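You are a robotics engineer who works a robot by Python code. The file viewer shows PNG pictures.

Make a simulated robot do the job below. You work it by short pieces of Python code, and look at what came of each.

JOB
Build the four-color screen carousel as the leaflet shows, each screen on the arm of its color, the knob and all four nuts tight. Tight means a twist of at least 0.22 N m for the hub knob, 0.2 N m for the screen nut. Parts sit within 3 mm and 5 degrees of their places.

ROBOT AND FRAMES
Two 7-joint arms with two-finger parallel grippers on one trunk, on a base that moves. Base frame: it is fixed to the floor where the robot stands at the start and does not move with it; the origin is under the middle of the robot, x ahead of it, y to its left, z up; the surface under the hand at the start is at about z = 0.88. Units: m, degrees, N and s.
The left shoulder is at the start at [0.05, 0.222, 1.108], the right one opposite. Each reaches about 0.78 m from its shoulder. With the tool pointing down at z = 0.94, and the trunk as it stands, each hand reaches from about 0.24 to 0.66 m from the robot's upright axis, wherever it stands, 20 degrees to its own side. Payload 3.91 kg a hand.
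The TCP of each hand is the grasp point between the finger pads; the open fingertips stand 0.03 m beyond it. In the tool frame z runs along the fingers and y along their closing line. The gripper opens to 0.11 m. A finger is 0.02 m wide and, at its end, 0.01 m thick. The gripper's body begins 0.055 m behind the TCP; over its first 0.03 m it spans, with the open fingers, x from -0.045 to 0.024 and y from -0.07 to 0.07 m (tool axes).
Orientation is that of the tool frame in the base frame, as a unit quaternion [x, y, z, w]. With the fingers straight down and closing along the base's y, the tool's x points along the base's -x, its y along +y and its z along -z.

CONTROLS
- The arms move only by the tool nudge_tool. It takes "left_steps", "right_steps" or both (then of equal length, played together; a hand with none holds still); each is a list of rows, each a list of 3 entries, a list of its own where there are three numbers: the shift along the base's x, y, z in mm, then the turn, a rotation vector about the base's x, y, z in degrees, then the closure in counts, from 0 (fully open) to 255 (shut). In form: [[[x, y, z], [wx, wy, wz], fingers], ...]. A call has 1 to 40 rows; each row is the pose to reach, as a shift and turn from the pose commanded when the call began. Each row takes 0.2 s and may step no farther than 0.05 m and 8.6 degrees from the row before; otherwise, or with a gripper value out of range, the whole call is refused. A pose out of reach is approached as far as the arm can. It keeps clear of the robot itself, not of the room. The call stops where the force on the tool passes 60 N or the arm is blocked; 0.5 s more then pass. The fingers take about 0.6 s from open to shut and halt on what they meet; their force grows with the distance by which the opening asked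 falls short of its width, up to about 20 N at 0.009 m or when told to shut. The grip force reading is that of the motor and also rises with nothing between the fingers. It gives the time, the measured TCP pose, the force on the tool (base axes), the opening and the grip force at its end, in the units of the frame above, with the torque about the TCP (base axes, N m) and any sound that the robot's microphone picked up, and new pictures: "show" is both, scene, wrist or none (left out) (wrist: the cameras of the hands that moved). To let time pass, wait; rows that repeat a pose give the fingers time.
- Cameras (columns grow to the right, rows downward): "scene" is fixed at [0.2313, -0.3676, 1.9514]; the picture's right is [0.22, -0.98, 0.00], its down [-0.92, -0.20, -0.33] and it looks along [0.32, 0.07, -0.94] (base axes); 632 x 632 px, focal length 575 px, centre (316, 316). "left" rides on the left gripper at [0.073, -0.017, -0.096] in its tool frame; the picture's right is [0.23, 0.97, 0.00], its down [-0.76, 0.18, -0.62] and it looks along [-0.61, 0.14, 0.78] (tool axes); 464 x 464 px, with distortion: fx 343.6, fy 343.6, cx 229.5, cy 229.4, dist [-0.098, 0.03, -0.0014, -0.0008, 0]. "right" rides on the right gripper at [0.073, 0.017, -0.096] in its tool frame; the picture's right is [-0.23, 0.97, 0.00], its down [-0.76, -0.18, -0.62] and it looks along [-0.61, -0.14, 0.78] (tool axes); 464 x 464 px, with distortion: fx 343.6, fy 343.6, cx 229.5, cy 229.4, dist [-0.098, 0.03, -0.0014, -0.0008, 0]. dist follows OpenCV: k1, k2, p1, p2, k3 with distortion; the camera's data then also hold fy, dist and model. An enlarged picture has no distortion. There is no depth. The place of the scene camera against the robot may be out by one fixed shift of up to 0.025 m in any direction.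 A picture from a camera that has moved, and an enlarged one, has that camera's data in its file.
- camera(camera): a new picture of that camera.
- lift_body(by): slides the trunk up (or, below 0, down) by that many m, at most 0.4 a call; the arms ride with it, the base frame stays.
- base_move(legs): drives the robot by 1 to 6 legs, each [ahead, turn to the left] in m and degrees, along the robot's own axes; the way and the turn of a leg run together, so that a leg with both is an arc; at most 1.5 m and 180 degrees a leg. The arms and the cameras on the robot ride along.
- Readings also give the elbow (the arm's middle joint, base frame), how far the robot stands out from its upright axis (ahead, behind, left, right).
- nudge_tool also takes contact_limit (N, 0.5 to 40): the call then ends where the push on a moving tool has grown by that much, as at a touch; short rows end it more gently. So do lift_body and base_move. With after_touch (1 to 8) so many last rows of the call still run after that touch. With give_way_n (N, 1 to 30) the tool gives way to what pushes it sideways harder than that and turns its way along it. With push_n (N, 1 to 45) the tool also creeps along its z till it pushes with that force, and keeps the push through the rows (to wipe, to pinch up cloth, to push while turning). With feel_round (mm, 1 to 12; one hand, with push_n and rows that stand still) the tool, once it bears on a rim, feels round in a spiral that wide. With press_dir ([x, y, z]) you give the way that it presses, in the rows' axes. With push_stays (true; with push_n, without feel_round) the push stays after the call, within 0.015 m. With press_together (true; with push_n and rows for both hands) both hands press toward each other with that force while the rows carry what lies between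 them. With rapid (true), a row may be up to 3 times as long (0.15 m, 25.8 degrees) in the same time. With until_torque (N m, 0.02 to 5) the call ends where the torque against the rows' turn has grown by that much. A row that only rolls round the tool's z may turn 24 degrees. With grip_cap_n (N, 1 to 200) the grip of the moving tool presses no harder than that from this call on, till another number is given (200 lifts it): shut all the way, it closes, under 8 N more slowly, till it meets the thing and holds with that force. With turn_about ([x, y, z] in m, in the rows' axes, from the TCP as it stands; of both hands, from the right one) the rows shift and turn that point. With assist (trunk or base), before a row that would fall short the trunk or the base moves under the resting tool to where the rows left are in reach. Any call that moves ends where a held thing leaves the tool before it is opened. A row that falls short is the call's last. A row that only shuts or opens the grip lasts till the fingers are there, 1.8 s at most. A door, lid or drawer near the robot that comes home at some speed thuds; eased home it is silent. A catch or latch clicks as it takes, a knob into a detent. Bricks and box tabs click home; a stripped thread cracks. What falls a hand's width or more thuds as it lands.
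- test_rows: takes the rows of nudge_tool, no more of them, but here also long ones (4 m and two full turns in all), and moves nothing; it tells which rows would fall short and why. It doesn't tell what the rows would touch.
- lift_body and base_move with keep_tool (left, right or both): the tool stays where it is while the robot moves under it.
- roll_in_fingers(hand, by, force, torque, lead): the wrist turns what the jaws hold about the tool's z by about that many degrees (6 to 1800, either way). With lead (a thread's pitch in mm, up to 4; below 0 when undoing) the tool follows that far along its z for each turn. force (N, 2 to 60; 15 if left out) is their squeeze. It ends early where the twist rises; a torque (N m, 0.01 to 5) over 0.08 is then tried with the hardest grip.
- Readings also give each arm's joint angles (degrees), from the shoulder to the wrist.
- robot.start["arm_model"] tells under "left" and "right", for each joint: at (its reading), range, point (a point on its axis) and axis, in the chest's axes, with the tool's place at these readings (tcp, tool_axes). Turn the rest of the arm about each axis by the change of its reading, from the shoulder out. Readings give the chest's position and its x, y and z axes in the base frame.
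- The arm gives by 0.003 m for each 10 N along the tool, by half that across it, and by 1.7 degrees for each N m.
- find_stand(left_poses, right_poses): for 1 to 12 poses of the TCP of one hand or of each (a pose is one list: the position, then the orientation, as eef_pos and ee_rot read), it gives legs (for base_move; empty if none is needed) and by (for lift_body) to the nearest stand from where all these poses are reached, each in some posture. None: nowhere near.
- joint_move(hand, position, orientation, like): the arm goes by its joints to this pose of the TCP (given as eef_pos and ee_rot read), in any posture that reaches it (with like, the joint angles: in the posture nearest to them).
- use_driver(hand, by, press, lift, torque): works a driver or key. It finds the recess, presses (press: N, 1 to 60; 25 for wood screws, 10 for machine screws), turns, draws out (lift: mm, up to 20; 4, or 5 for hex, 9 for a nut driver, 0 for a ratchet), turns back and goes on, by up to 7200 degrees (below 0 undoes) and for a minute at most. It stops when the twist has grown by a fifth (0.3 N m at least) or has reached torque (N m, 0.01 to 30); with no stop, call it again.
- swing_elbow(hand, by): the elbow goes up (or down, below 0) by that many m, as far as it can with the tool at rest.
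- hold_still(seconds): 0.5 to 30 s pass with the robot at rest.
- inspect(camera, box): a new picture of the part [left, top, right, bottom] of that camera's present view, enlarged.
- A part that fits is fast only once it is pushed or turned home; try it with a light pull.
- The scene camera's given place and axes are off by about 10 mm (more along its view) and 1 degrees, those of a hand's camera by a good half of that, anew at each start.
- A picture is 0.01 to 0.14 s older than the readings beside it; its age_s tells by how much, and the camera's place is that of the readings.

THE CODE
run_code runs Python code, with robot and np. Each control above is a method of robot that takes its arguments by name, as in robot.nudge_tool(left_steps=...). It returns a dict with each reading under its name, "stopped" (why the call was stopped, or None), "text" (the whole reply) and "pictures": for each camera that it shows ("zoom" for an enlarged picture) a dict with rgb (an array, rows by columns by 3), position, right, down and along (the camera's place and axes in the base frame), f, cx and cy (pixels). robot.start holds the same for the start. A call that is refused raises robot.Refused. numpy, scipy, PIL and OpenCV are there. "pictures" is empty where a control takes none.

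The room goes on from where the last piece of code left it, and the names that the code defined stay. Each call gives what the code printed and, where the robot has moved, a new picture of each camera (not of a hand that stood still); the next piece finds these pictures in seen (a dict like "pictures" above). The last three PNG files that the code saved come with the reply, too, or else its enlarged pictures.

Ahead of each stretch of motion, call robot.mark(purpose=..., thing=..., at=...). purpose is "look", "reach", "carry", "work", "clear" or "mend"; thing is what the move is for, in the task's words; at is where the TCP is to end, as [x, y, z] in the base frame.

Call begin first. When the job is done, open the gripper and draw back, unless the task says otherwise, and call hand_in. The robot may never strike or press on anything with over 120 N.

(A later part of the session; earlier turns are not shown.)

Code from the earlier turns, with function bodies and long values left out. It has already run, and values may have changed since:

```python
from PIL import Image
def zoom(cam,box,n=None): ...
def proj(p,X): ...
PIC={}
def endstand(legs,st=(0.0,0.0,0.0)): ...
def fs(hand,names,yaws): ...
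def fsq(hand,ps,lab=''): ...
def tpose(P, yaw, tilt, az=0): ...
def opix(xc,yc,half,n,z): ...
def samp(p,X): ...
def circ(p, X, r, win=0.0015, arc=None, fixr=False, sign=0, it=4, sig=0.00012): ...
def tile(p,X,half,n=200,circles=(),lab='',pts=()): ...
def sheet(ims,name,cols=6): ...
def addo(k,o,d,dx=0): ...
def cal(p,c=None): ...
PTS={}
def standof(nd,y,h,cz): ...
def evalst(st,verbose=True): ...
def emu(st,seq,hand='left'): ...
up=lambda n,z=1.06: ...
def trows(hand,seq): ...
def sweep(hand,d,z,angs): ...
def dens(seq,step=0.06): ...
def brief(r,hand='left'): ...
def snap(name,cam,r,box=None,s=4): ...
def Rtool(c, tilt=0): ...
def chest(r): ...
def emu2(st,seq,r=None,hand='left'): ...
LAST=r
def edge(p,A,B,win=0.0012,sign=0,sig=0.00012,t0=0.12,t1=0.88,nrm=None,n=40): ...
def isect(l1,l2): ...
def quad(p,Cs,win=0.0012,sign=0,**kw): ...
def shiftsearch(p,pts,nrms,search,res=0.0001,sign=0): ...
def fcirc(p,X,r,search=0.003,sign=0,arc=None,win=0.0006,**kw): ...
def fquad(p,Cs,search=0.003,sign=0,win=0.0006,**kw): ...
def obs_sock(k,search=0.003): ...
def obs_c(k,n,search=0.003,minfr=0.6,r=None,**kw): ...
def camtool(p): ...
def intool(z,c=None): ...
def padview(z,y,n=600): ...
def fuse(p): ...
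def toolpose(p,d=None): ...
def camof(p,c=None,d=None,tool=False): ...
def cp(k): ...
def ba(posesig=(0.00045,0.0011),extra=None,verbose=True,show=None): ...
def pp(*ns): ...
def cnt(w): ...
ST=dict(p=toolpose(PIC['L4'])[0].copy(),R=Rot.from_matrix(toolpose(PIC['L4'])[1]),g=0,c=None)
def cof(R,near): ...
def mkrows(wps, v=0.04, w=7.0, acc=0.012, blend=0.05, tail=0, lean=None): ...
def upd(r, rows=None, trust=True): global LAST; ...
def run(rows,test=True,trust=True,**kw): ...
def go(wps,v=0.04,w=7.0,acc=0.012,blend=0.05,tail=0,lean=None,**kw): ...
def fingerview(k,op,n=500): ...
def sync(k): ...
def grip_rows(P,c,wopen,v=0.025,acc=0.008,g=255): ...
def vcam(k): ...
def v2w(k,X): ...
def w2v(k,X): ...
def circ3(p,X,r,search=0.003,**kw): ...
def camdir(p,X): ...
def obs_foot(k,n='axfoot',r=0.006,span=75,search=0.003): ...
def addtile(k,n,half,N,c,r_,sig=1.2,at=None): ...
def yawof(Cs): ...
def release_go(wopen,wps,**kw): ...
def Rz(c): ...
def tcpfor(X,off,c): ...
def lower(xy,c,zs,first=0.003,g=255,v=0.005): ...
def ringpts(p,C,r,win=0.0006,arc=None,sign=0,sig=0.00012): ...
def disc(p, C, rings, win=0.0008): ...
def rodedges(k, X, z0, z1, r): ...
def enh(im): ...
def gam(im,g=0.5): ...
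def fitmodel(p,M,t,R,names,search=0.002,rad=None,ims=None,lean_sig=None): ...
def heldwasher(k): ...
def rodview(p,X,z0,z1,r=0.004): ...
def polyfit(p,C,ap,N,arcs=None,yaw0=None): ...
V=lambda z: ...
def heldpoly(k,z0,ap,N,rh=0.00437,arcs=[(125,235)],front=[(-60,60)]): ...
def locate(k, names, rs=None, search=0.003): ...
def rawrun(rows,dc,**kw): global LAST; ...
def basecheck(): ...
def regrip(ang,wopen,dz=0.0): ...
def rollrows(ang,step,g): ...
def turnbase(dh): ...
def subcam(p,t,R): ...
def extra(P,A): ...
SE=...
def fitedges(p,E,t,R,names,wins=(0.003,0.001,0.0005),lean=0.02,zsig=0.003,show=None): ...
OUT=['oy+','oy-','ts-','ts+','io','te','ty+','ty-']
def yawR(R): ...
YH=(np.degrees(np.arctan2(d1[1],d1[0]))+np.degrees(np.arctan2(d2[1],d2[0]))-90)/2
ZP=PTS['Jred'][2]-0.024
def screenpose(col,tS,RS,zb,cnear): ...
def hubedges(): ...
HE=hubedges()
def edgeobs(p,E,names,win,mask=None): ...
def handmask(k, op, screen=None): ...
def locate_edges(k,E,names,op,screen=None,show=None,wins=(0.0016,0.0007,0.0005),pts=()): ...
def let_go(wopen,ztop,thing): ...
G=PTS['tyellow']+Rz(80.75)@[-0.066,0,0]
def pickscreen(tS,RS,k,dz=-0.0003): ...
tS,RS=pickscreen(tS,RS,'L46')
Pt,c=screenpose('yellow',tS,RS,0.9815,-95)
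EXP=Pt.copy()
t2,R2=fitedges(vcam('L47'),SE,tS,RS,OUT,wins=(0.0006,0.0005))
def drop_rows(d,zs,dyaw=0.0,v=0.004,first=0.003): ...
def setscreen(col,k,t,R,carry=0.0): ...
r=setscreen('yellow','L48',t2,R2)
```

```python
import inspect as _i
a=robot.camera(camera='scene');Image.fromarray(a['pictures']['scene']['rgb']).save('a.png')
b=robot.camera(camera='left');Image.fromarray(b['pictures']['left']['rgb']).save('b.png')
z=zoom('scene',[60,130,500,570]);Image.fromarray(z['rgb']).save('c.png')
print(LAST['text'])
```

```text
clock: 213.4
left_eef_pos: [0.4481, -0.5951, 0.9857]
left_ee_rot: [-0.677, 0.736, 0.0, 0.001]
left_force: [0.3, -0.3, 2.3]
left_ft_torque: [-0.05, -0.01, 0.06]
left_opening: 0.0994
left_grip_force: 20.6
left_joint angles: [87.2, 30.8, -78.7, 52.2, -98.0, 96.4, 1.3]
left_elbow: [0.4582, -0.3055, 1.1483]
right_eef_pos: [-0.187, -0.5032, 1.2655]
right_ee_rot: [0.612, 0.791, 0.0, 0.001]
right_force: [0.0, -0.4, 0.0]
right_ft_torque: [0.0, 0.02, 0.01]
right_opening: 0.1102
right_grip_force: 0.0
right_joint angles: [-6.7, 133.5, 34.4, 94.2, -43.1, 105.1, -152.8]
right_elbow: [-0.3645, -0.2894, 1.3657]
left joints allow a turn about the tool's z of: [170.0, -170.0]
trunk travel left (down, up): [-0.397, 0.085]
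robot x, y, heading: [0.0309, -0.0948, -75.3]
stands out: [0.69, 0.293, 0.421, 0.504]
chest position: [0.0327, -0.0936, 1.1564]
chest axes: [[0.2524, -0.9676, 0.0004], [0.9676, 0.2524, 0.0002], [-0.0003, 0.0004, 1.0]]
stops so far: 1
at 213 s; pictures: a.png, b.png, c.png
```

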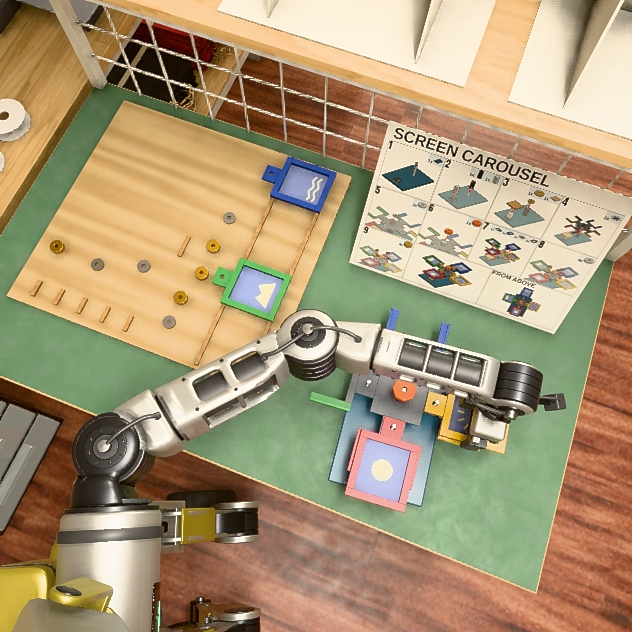

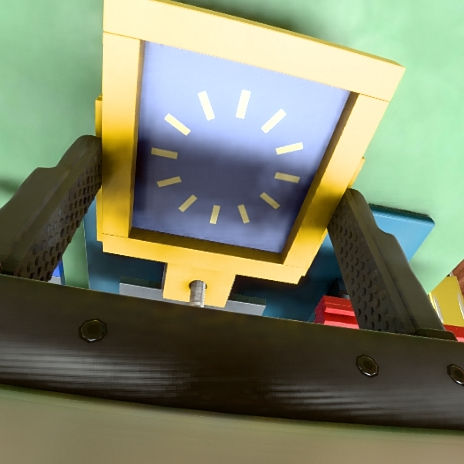

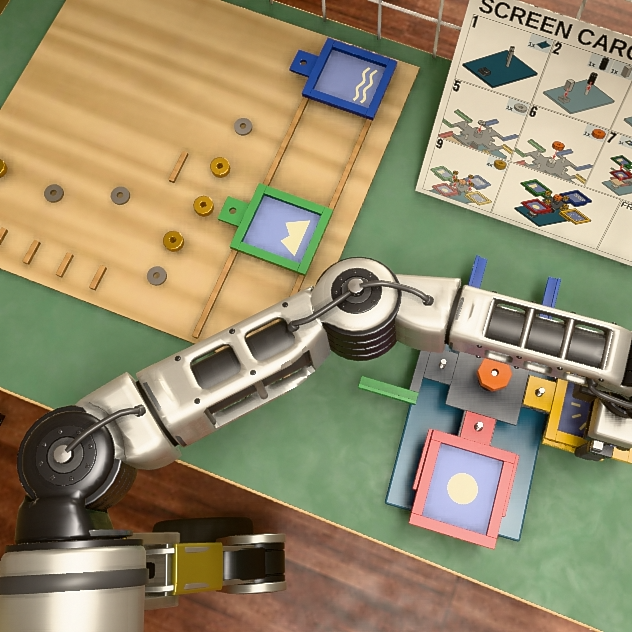

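```python
z=zoom('scene',[430,215,620,335]);Image.fromarray(z['rgb']).save('a.png')
z=zoom('scene',[350,225,490,310]);Image.fromarray(z['rgb']).save('b.png')
z=zoom('scene',[200,140,345,330]);Image.fromarray(z['rgb']).save('c.png')
print([k for k in PIC])
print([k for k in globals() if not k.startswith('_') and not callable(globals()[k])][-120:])
```

```text
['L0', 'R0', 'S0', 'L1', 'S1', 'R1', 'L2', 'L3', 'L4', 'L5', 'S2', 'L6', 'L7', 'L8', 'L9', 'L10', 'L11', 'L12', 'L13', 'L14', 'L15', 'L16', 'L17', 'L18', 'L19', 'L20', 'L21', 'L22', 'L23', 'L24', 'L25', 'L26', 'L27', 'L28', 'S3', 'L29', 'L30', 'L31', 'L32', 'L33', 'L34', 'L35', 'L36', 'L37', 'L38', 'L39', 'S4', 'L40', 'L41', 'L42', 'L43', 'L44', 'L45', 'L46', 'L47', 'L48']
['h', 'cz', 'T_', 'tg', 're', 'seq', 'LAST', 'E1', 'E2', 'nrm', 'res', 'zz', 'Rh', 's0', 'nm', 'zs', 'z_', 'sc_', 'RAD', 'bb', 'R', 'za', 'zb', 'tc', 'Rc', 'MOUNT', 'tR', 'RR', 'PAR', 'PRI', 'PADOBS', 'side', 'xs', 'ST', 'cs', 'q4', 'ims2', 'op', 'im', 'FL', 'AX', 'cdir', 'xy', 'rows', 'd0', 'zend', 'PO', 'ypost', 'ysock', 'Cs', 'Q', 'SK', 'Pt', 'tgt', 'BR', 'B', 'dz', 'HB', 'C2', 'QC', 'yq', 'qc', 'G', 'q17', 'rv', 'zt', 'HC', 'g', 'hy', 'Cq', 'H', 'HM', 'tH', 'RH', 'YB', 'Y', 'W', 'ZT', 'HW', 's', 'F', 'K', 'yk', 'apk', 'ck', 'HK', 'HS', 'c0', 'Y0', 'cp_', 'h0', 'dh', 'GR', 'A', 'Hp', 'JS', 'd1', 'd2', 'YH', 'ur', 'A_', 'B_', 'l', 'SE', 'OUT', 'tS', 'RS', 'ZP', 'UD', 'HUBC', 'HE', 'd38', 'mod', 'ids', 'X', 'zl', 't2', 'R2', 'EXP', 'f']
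at 213 s; pictures: a.png, b.png, c.png
```

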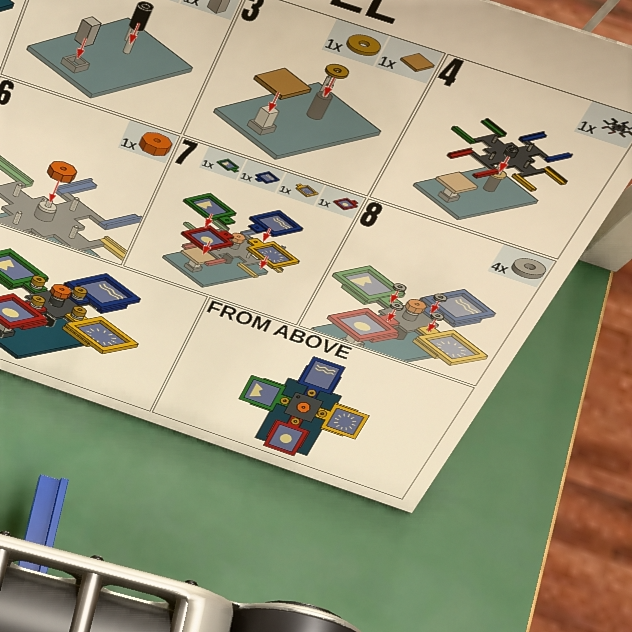

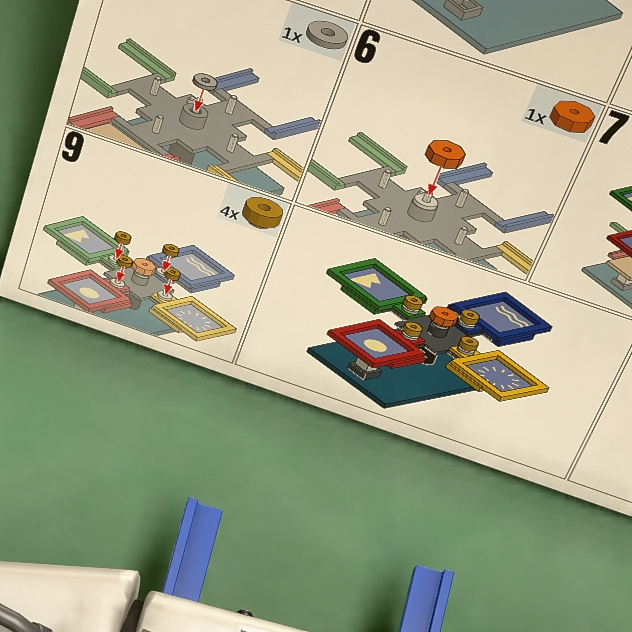

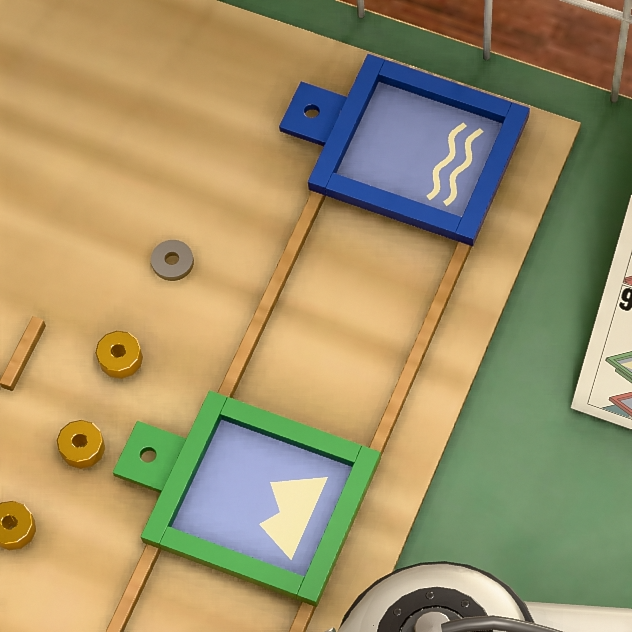

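```python
cpos,hh=chest(LAST);st=(cpos[0],cpos[1],hh,cpos[2])
tG=np.r_[PTS['tgreen'][:2],0.8931];RG=Rz(80.7)
Gp=tG+RG@[-0.066,0,0];print(Gp)
Pd,cd=screenpose('green',np.array([-0.066,0,-0.035]),Rz(180),0.9815,-275);print(Pd,cd)
p=ST['p']
seq=[([p[0],p[1],1.06],-95),([Gp[0],Gp[1],1.03],-99.3),([Gp[0],Gp[1],0.928],-99.3),([Gp[0],Gp[1],1.04],-99.3),([(Gp[0]+Pd[0])/2,(Gp[1]+Pd[1])/2,1.05],-187),([Pd[0],Pd[1],1.04],cd),([Pd[0],Pd[1],0.985],cd)]
print(emu2(st,seq))
seq[-1]=(seq[-1][0],cd-3);print(emu2(st,seq))
```

```text
[ 0.6188 -0.1614  0.8931]
[ 0.4688 -0.3448  1.0165] -275.0124240898291
every row is in reach
every row is in reach
at 213 s; pictures: scene
```

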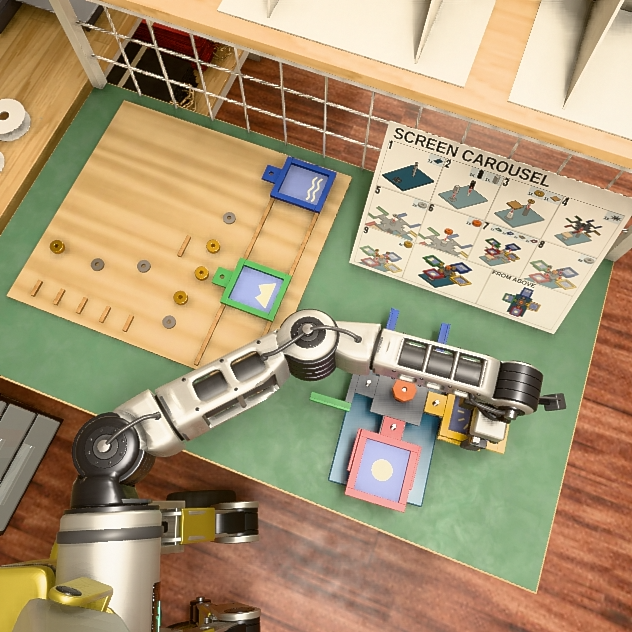

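```python
r=let_go(0.1101,1.04,'yellow screen')
robot.mark(purpose='reach',thing='green screen',at=[float(Gp[0]),float(Gp[1]),0.928])
p=ST['p']
r=go([((p[0]+0.02,p[1]+0.05,1.06),-95.5,0),((0.54,-0.36,1.06),-97.5,0),((Gp[0],Gp[1],1.0),-99.3,0),((Gp[0],Gp[1],0.965),-99.3,0)])
snap('L49','left',r,[0,0,464,330],s=2);fuse(PIC['L49'])
locate('L49',['n2','n3','n4','w2','w3','w4'])
tS,RS=fitedges(cp('L49'),SE,tG,RG,list(SE),show='a.png')
```

```text
reading-expected mm [-1.  -0.8 -1.7] deg [-0.01 -0.16  0.06]
stop: None | t 215.2 | pos [0.4467, -0.5962, 1.0383] rot [-0.677, 0.736, -0.001, 0.001] | F [-0.4, 0.6, 0.2] T [-0.01, 0.01, -0.01] | open 0.11 grip 0.0
   q [92.6, 29.6, -77.8, 50.2, -97.0, 101.8, 0.6] base [0.0309, -0.0948, -75.3] chest [0.033, -0.0939, 1.1564]
    ["left joints allow a turn about the tool's z of: [170.0, -170.0]", 'stops so far: 1']
rows 16
   reading-expected mm [-0.4  0.4 -0.3] deg [ 0.1   0.24 -0.19]
stop: None | t 218.8 | pos [0.6184, -0.161, 0.9647] rot [-0.646, 0.763, 0.002, -0.001] | F [-0.7, 0.6, -0.8] T [0.02, 0.02, 0.02] | open 0.11 grip 0.1
   q [85.0, 117.5, -87.7, 110.5, -88.4, 87.4, -31.1] base [0.0309, -0.0948, -75.3] chest [0.033, -0.0939, 1.1566]
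    ["left joints allow a turn about the tool's z of: [140.0, -200.0]", 'stops so far: 1']
locate ['n2', 'n3', 'n4', 'w4'] res px 0.3 d [-0.16 -0.11  0.  ] [-0.01 -0.    0.01]
edges {'oy+': '75/75', 'oy-': '69/75', 'ts-': '21/21', 'ts+': '21/21', 'io': '44/58', 'te': '26/26', 'ty+': '19/19', 'ty-': '10/19', 'iy+': '62/64', 'iy-': '29/64', 'it': '53/58', 'oo': '30/50'}
  t [629.51 -96.28 893.28] yaw 80.38 up [-0.09  0.09]
at 219 s; pictures: scene, left, a.png
```

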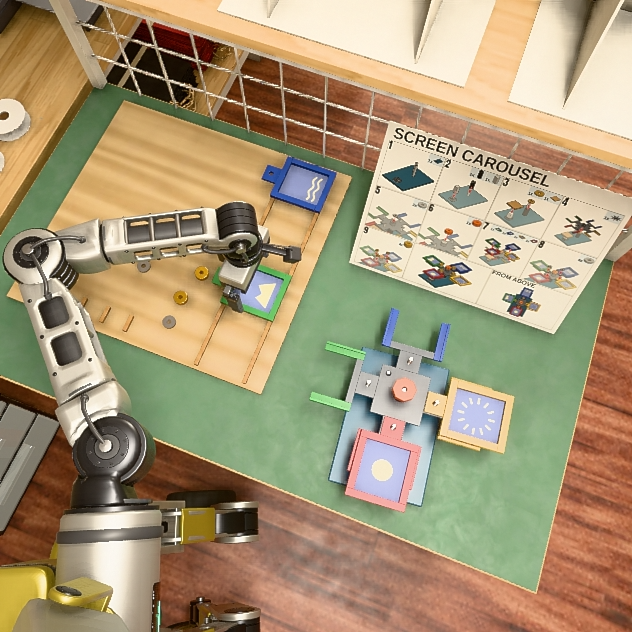

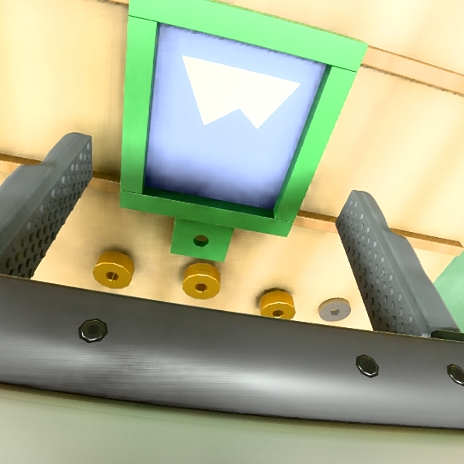

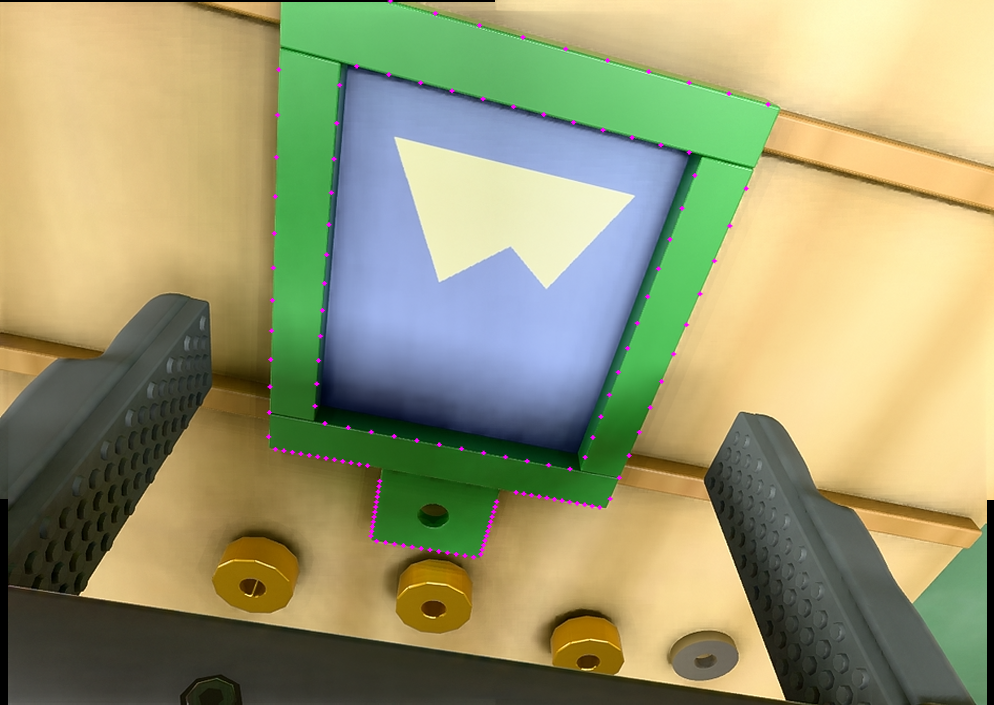

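```python
sync('L49')
z=zoom('scene',[300,295,530,525]);Image.fromarray(z['rgb']).save('b.png')
tS,RS=pickscreen(tS,Rz(yawR(RS)),'L50')
```

```text
sync mm [-0.91  0.63 -0.42] tilt deg [-0.25  0.05]
   reading-expected mm [ 1.1 -1.6 -1.3] deg [0.34 0.13 0.05]
stop: None | t 220.7 | pos [0.6196, -0.163, 0.9267] rot [-0.646, 0.764, 0.003, 0.001] | F [-0.6, -0.5, 0.5] T [0.01, 0.0, 0.0] | open 0.0994 grip 19.6
   q [83.2, 116.6, -92.9, 110.0, -90.2, 80.7, -30.9] base [0.0309, -0.0948, -75.3] chest [0.0327, -0.0936, 1.1516]
    ["left joints allow a turn about the tool's z of: [140.0, -200.0]", 'stops so far: 1']
edges {'oy+': '71/75', 'oy-': '62/75', 'ts-': '21/21', 'ts+': '21/21', 'io': '53/58', 'te': '26/26', 'ty+': '19/19', 'ty-': '10/19'}
  t [-66.05   0.33 -33.87] yaw 179.86 up [ 0.02 -0.13]
sync mm [ 0.36  0.   -0.73] tilt deg [-0.08  0.27]
at 221 s; pictures: scene, left, b.png
```

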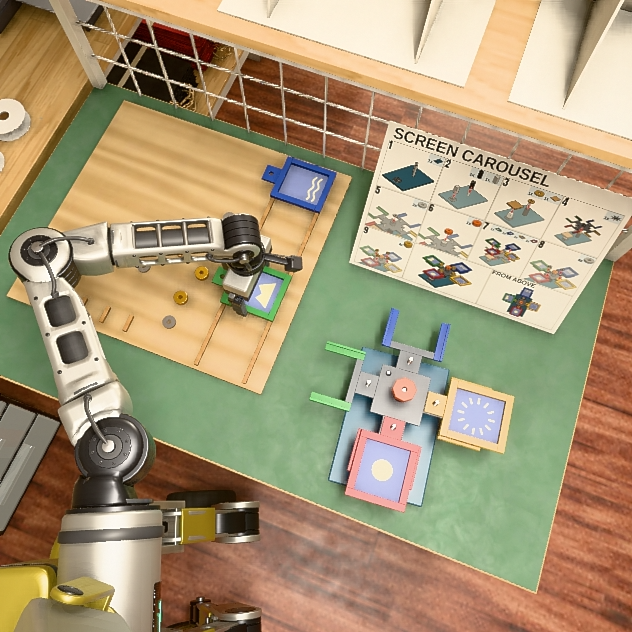

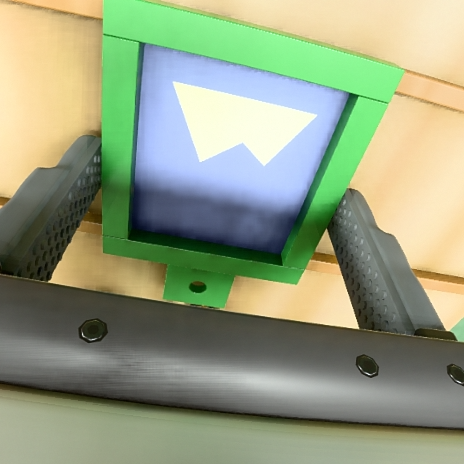

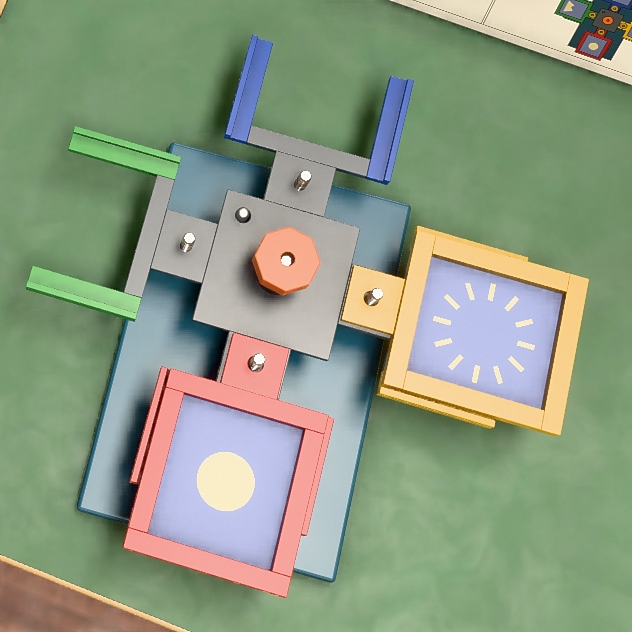

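```python
Pd,cd=screenpose('green',tS,RS,0.9815,-275);print(Pd,cd)
robot.mark(purpose='carry',thing='green screen',at=[float(Pd[0]),float(Pd[1]),0.987])
p=ST['p'];c=ST['c']
r=go([((p[0],p[1],0.975),c,255),((p[0]-0.03,p[1]-0.035,1.045),c-35,255),((Pd[0],Pd[1],1.048),cd,255),(Pd,cd,255)],blend=0.03,w=8.0)
snap('L51','left',r,[0,0,464,320],s=2);fuse(PIC['L51'])
tS,RS=fitedges(vcam('L51'),SE,tS,RS,OUT,wins=(0.0006,0.0005))
names=[n for n in HE if n[0]=='g']+[n for n in HE if n[0] in 'rb' and n[1:4] in('pl+','pl-','pl0','arm')]
locate_edges('L51',HE,names,r['left_opening'],(tS,RS),show='a.png');sync('L51')
print('hole',(v2w('L51',tS)-PTS['Jgreen'])*1000)
```

```text
[ 0.469  -0.3447  1.0154] -274.86836895989916
rows 27
   reading-expected mm [ 0.3 -0.4 -0.3] deg [0.34 0.47 0.09]
stop: None | t 226.5 | pos [0.4693, -0.3451, 1.0151] rot [0.736, 0.677, -0.001, -0.005] | F [0.1, -0.7, -1.4] T [0.0, 0.0, 0.0] | open 0.0994 grip 20.2
   q [82.6, 81.0, -72.3, 117.6, -85.7, 100.0, -162.7] base [0.0309, -0.0948, -75.3] chest [0.0322, -0.0936, 1.1577]
    ["left joints allow a turn about the tool's z of: [10.0, -330.0]", 'stops so far: 1']
edges {'oy+': '71/75', 'oy-': '69/75', 'ts-': '21/21', 'ts+': '19/21', 'io': '49/58', 'te': '26/26', 'ty+': '17/19', 'ty-': '11/19'}
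  t [-66.08   0.26 -33.8 ] yaw 179.84 up [ 0.17 -0.27]
locate {'barm+': '-0.10(24)', 'bpl+': '0.14(10)', 'bpl0': '0.32(9)', 'rarm-': '-0.08(25)', 'rpl-': '-0.14(10)', 'rpl0': '0.10(10)'} d [0.13 0.36 0.87] [-0.02  0.03  0.04]
sync mm [-0.35 -0.05  0.75] tilt deg [-0.45  0.32]
hole [-0.2848 -0.1243  5.7385]
at 227 s; pictures: scene, left, a.png
```

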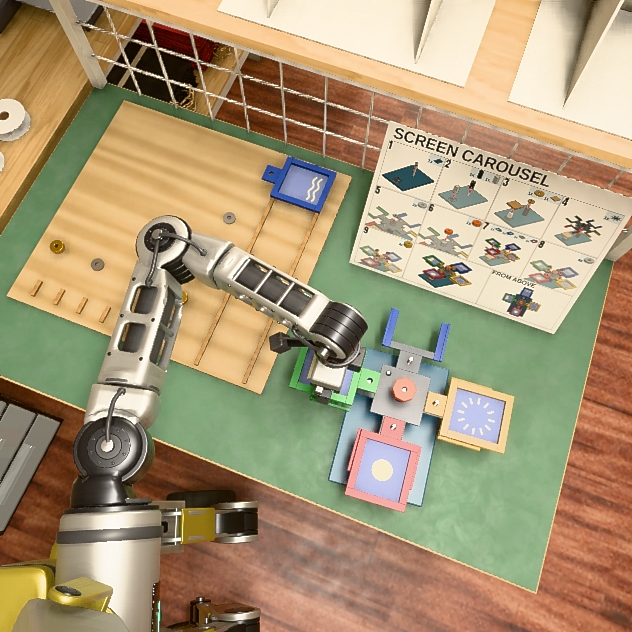

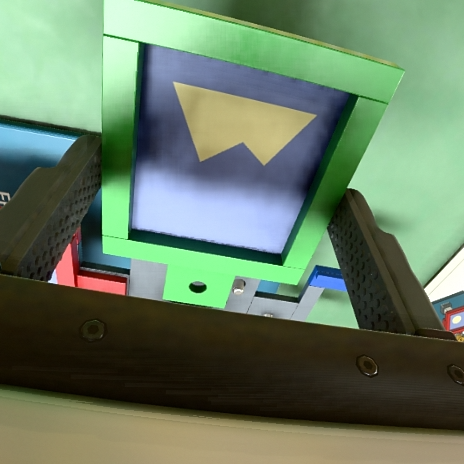

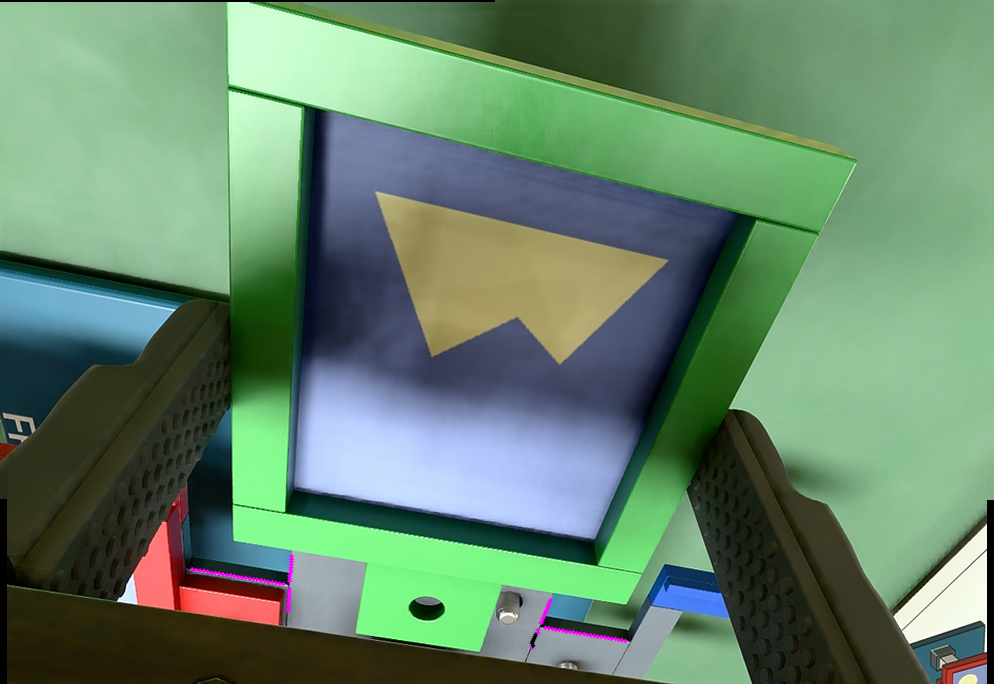

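```python
r=setscreen('green','L52',tS,RS)
```

```text
shift [  0.08   0.31 -30.02] yaw -0.048094991131677034
stop: stopped in row 10 (left hand): the force on the tool changed by as much as was asked; the commanded pose now lies on the row's line, as far along as the tool got | t 229.2 | pos [0.4689, -0.3456, 0.9899] rot [0.736, 0.677, -0.002, -0.004] | F [0.6, -0.2, 0.5] T [-0.1, 0.08, -0.03] | open 0.0994 grip 19.6
   q [79.2, 81.7, -73.9, 118.3, -88.3, 95.5, -162.9] base [0.0309, -0.0948, -75.3] chest [0.0321, -0.0935, 1.1576]
    ["left joints allow a turn about the tool's z of: [10.0, -330.0]", 'stops so far: 1', "stopped in row 10 (left hand): the force on the tool changed by as much as was asked; the commanded pose now lies on the row's line, as far along as the tool got"]
screen bottom over seat mm 3.985444798587645 hole [-1.3085 -0.8268]
sync mm [-1.03 -0.07  0.29] tilt deg [-0.45  0.27]
at 229 s; pictures: scene, left, a.png
```

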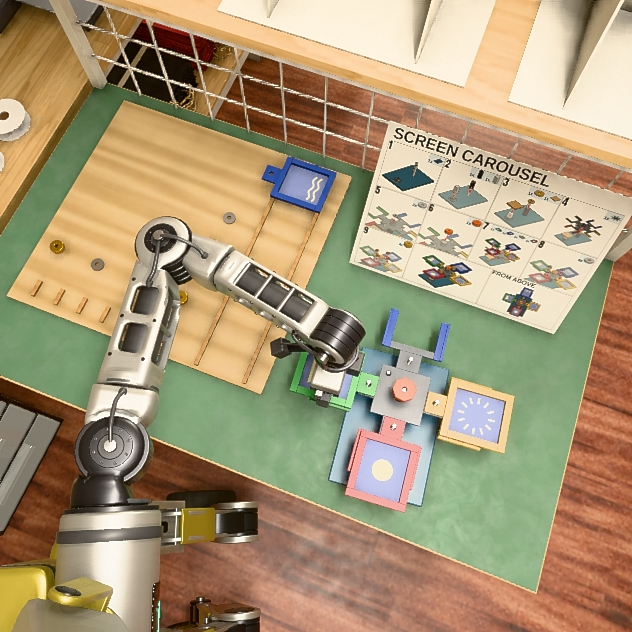

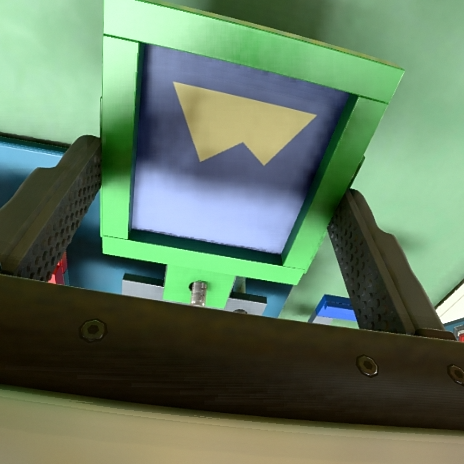

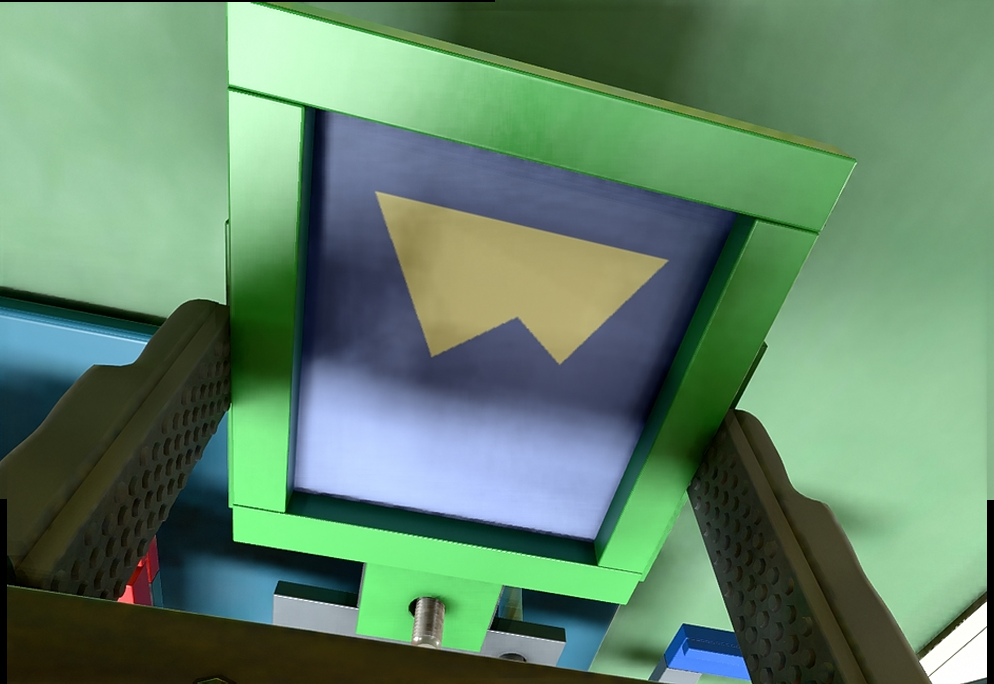

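```python
tS,RS=fitedges(vcam('L52'),SE,tS,RS,OUT,wins=(0.0006,0.0005))
names=[n for n in HE if n[0]=='g']+[n for n in HE if n[0] in 'rb' and n[1:4] in('pl+','pl-','pl0','arm')]
locate_edges('L52',HE,names,r['left_opening'],(tS,RS),show='a.png');sync('L52')
print('hole',(v2w('L52',tS)-np.r_[PTS['Jgreen'][:2],ZP])*1000)
print(screenpose('green',tS,RS,ZP,ST['c']),ST['p'],ST['c'])
```

```text
edges {'oy+': '61/75', 'oy-': '46/75', 'ts-': '21/21', 'ts+': '21/21', 'io': '47/58', 'te': '7/26', 'ty+': '12/19', 'ty-': '2/19'}
  t [-66.17   0.35 -33.66] yaw 179.73 up [ 0.33 -0.27]
locate {'gpl+': '-0.04(16)', 'gpl-': '-0.12(15)', 'bpl+': '0.08(3)', 'rpl-': '-0.06(4)'} d [ 0.26  0.67 -0.11] [0.01 0.02 0.03]
sync mm [ 0.26  0.67 -0.11] tilt deg [-0.47  0.28]
hole [-1.1283 -0.2394  4.0015]
(array([ 0.4689, -0.3446,  0.9858]), np.float64(-274.7454302942471)) [ 0.4681 -0.345   0.9901] -274.85188316227385
at 229 s; pictures: a.png
```

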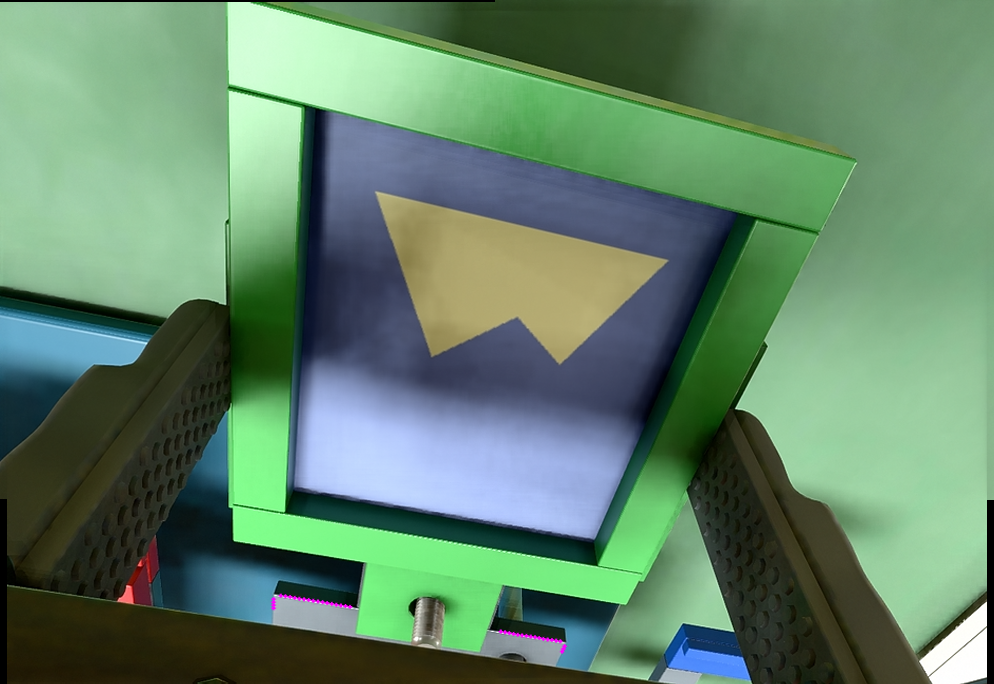

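```python
robot.mark(purpose='carry',thing='green screen',at=[0.469,-0.345,0.9865])
rows=[[[1.1,0.2,0.2],[0,0,0.1],255],[[1.1,0.2,-1.8],[0,0,0.1],255],[[1.1,0.2,-3.6],[0,0,0.1],255],[[1.1,0.2,-4.6],[0,0,0.1],255]]
r=run(rows,contact_limit=5)
snap('L53','left',r,[0,0,464,320],s=2);fuse(PIC['L53'])
tS,RS=fitedges(vcam('L53'),SE,tS,RS,OUT,wins=(0.0006,0.0005))
locate_edges('L53',HE,names,r['left_opening'],(tS,RS),show='a.png');sync('L53')
print('hole',(v2w('L53',tS)-np.r_[PTS['Jgreen'][:2],ZP])*1000)
```

```text
stop: stopped in row 4 (left hand): the force on the tool changed by as much as was asked; the commanded pose now lies on the row's line, as far along as the tool got | t 230.9 | pos [0.4702, -0.3441, 0.9862] rot [0.735, 0.678, 0.001, 0.0] | F [0.3, 0.5, 0.1] T [0.0, -0.02, 0.01] | open 0.0994 grip 20.3
   q [78.8, 82.0, -74.1, 118.7, -89.0, 95.1, -162.8] base [0.0309, -0.0948, -75.3] chest [0.0321, -0.0936, 1.1576]
    ["left joints allow a turn about the tool's z of: [10.0, -330.0]", 'stops so far: 1', "stopped in row 4 (left hand): the force on the tool changed by as much as was asked; the commanded pose now lies on the row's line, as far along as the tool got"]
edges {'oy+': '52/75', 'oy-': '47/75', 'ts-': '21/21', 'ts+': '21/21', 'io': '49/58', 'te': '1/26', 'ty+': '15/19', 'ty-': '16/19'}
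  t [-66.17   0.24 -33.58] yaw 179.82 up [ 0.43 -0.19]
locate {'gpl+': '-0.04(16)', 'glipo+': '-0.13(17)', 'gpl-': '-0.06(15)', 'glipo-': '0.07(8)'} d [-0.64  0.24  0.89] [0.01 0.02 0.01]
sync mm [-1.19  0.61  1.06] tilt deg [0.05 0.14]
hole [0.3091 1.1734 1.372 ]
at 231 s; pictures: scene, a.png
```

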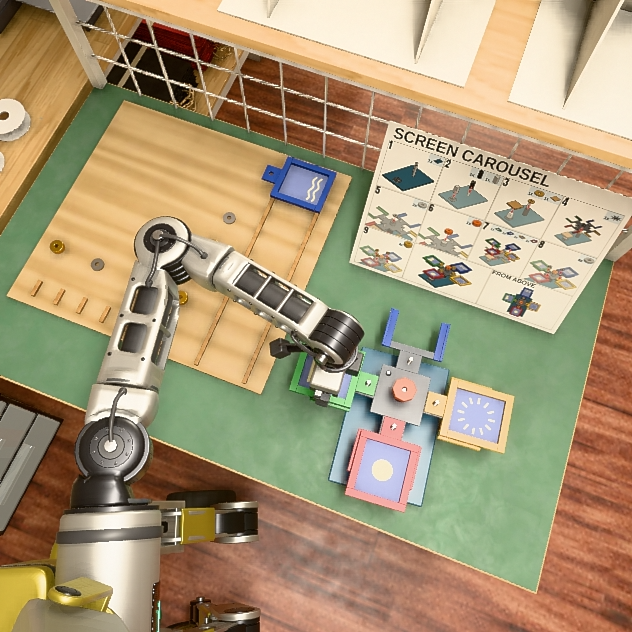

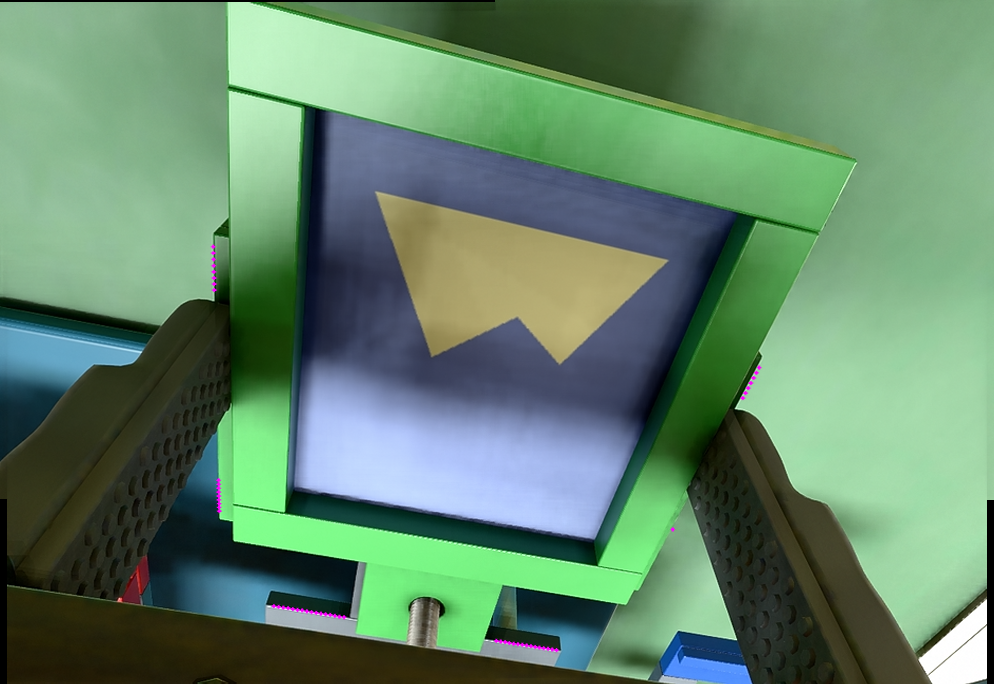

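```python
sc=robot.camera(camera='scene')['pictures']['scene'];ps=cal(dict(sc,cam='scene'))
def unp(p,u,v,z):
    d=((u-p['cx'])*np.array(p['right'])+(v-p['cy'])*np.array(p['down']))/p['f']+np.array(p['along']);o=np.array(p['position']);return o+d*(z-o[2])/d[2]
bl=unp(ps,350,263,0.882);br=unp(ps,553,333,0.882);print('leaflet bottom',bl,br)
e=(br-bl)/np.linalg.norm(br-bl)
for z_ in (0.88,0.92,0.96,1.0,1.04,1.08):
    t=unp(ps,388,122,z_);print(z_,np.round(t,3),'along bottom edge',round(float((t-bl)@e),4),'len',round(float(np.linalg.norm(t-bl)),3))
print('fence foot',unp(ps,330,165,0.88),unp(ps,100,85,0.88))
z=zoom('scene',[250,60,480,290]);Image.fromarray(z['rgb']).save('a.png')
```

```text
leaflet bottom [ 0.7173 -0.3367  0.882 ] [ 0.6521 -0.7486  0.882 ]
0.88 [ 1.07  -0.357  0.88 ] along bottom edge -0.0352 len 0.354
0.92 [ 1.039 -0.357  0.92 ] along bottom edge -0.0302 len 0.324
0.96 [ 1.007 -0.357  0.96 ] along bottom edge -0.0253 len 0.301
1.0 [ 0.976 -0.357  1.   ] along bottom edge -0.0204 len 0.285
1.04 [ 0.944 -0.357  1.04 ] along bottom edge -0.0154 len 0.277
1.08 [ 0.913 -0.357  1.08 ] along bottom edge -0.0105 len 0.279
fence foot [ 0.9355 -0.2527  0.88  ] [1.0345 0.2962 0.88  ]
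at 231 s; pictures: a.png
```

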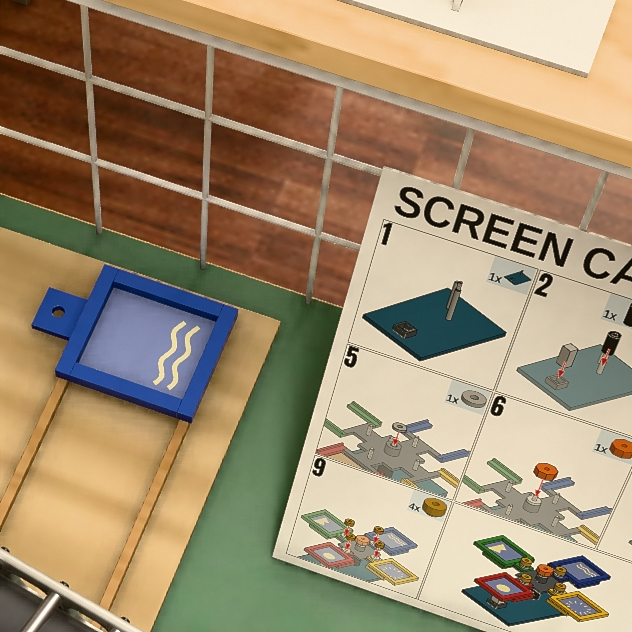

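```python
z=zoom('scene',[255,295,375,415]);Image.fromarray(z['rgb']).save('a.png')
for dz in (0.08,0.10,0.12,0.14,0.16):
    o=[]
    for (u,v),P,c in [((270,348),(0.469,-0.3441,0.987),85),((565,402),(0.4477,-0.5954,0.9864),-95),((301,256),(0.618,-0.161,0.9647),-99.3)]:
        o.append(np.round(Rz(-c)@(unp(ps,u,v,P[2]+dz)-P),3))
    print(dz,o)
print(Rz(0)@vcam('L53')['position'])
# leaflet in hand camera pictures
for k in ['L51']:
    q=cp(k);print(k,proj(q,bl),proj(q,br))
```

```text
0.08 [array([0.1  , 0.015, 0.08 ]), array([0.108, 0.033, 0.08 ]), array([0.09 , 0.036, 0.08 ])]
0.1 [array([0.097, 0.02 , 0.1  ]), array([0.101, 0.027, 0.1  ]), array([0.093, 0.027, 0.1  ])]
0.12 [array([0.094, 0.025, 0.12 ]), array([0.093, 0.021, 0.12 ]), array([0.097, 0.019, 0.12 ])]
0.14 [array([0.091, 0.03 , 0.14 ]), array([0.086, 0.015, 0.14 ]), array([0.101, 0.01 , 0.14 ])]
0.16 [array([0.088, 0.035, 0.16 ]), array([0.079, 0.009, 0.16 ]), array([0.104, 0.002, 0.16 ])]
[0.0763 0.0132 0.097 ]
L51 [1191.5959  316.2261] [665.6952 839.2488]
at 231 s; pictures: a.png
```

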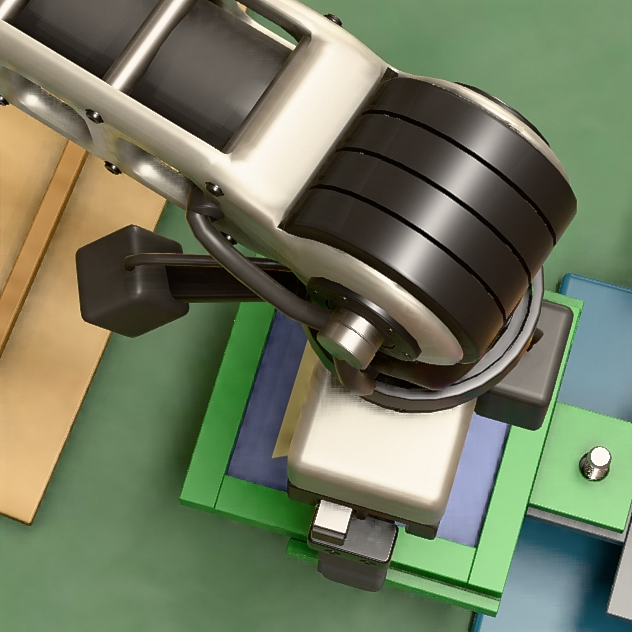

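```python
tB=np.r_[PTS['tblue'][:2],0.8932];RB=Rz(80.6)
Gb=tB+RB@[-0.066,0.044,0];print(Gb)
cpos,hh=chest(LAST);st=(cpos[0],cpos[1],hh,cpos[2])
Pd,cd=screenpose('blue',np.array([-0.066,0.044,-0.0345]),Rz(180),0.9815,-5);print(Pd,cd)
p=ST['p']
seq=[([p[0],p[1],1.03],-275),([0.6,-0.26,1.03],-200),([0.75,-0.21,1.02],-130),([Gb[0],Gb[1],0.99],-99.4),([Gb[0],Gb[1],0.927],-99.4),([Gb[0]-0.01,Gb[1],0.98],-99.4),([0.6,-0.27,1.05],-80),([Pd[0],Pd[1],1.05],cd),([Pd[0],Pd[1],0.985],cd)]
t=emu2(st,seq);print(t)
assert 'every row' in t
r=let_go(0.1101,1.02,'green screen')
robot.mark(purpose='reach',thing='blue screen',at=[float(Gb[0]),float(Gb[1]),0.9275])
p=ST['p'];g=cnt(0.030)
r=go([((p[0]+0.03,p[1]+0.02,1.04),ST['c']+20,0),((Gb[0]-0.02,Gb[1],1.0),-102,g),((Gb[0],Gb[1],0.98),-99.4,g),((Gb[0],Gb[1],0.955),-99.4,g)],w=8.0,blend=0.04)
snap('L54','left',r,[0,0,464,330],s=2);fuse(PIC['L54'])
locate('L54',['n2','n3','n4','w2','w3','w4'])
tS,RS=fitedges(cp('L54'),SE,tB,RB,list(SE),show='a.png')
```

```text
[ 0.8235 -0.1957  0.8932]
[ 0.5795 -0.5251  1.016 ] -5.012424089829125
every row is in reach
   reading-expected mm [ 1.8 -1.1 -1.7] deg [ 0.08 -0.08  0.11]
stop: None | t 232.6 | pos [0.4708, -0.3446, 1.0183] rot [0.735, 0.678, 0.001, 0.0] | F [0.5, -0.3, 0.0] T [-0.02, 0.0, 0.01] | open 0.1102 grip 0.0
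   q [82.0, 81.1, -70.8, 117.7, -85.8, 100.7, -162.6] base [0.0309, -0.0948, -75.3] chest [0.0322, -0.0936, 1.1577]
    ["left joints allow a turn about the tool's z of: [10.0, -330.0]", 'stops so far: 1']
rows 26
   reading-expected mm [ 0.3 -2.  -0.6] deg [ 0.07 -0.09 -0.26]
stop: None | t 238.3 | pos [0.8238, -0.1977, 0.9544] rot [-0.645, 0.764, 0.0, 0.001] | F [-0.3, -0.1, 0.8] T [0.04, -0.01, 0.01] | open 0.0301 grip 0.0
   q [76.9, 79.5, -73.5, 31.8, -94.5, 89.8, -72.4] base [0.0309, -0.0948, -75.3] chest [0.0321, -0.0936, 1.1577]
    ["left joints allow a turn about the tool's z of: [100.0, -240.0]", 'stops so far: 1']
no points
edges {'oy+': '75/75', 'oy-': '22/63', 'ts-': '21/21', 'ts+': '16/17', 'io': '54/54', 'te': '0/6', 'ty+': '6/17', 'ty-': '0/19', 'iy+': '64/64', 'iy-': '0/5', 'it': '38/40', 'oo': '0/19'}
  t [ 876.97 -139.82  893.84] yaw 80.72 up [0.58 2.1 ]
at 238 s; pictures: scene, left, a.png
```

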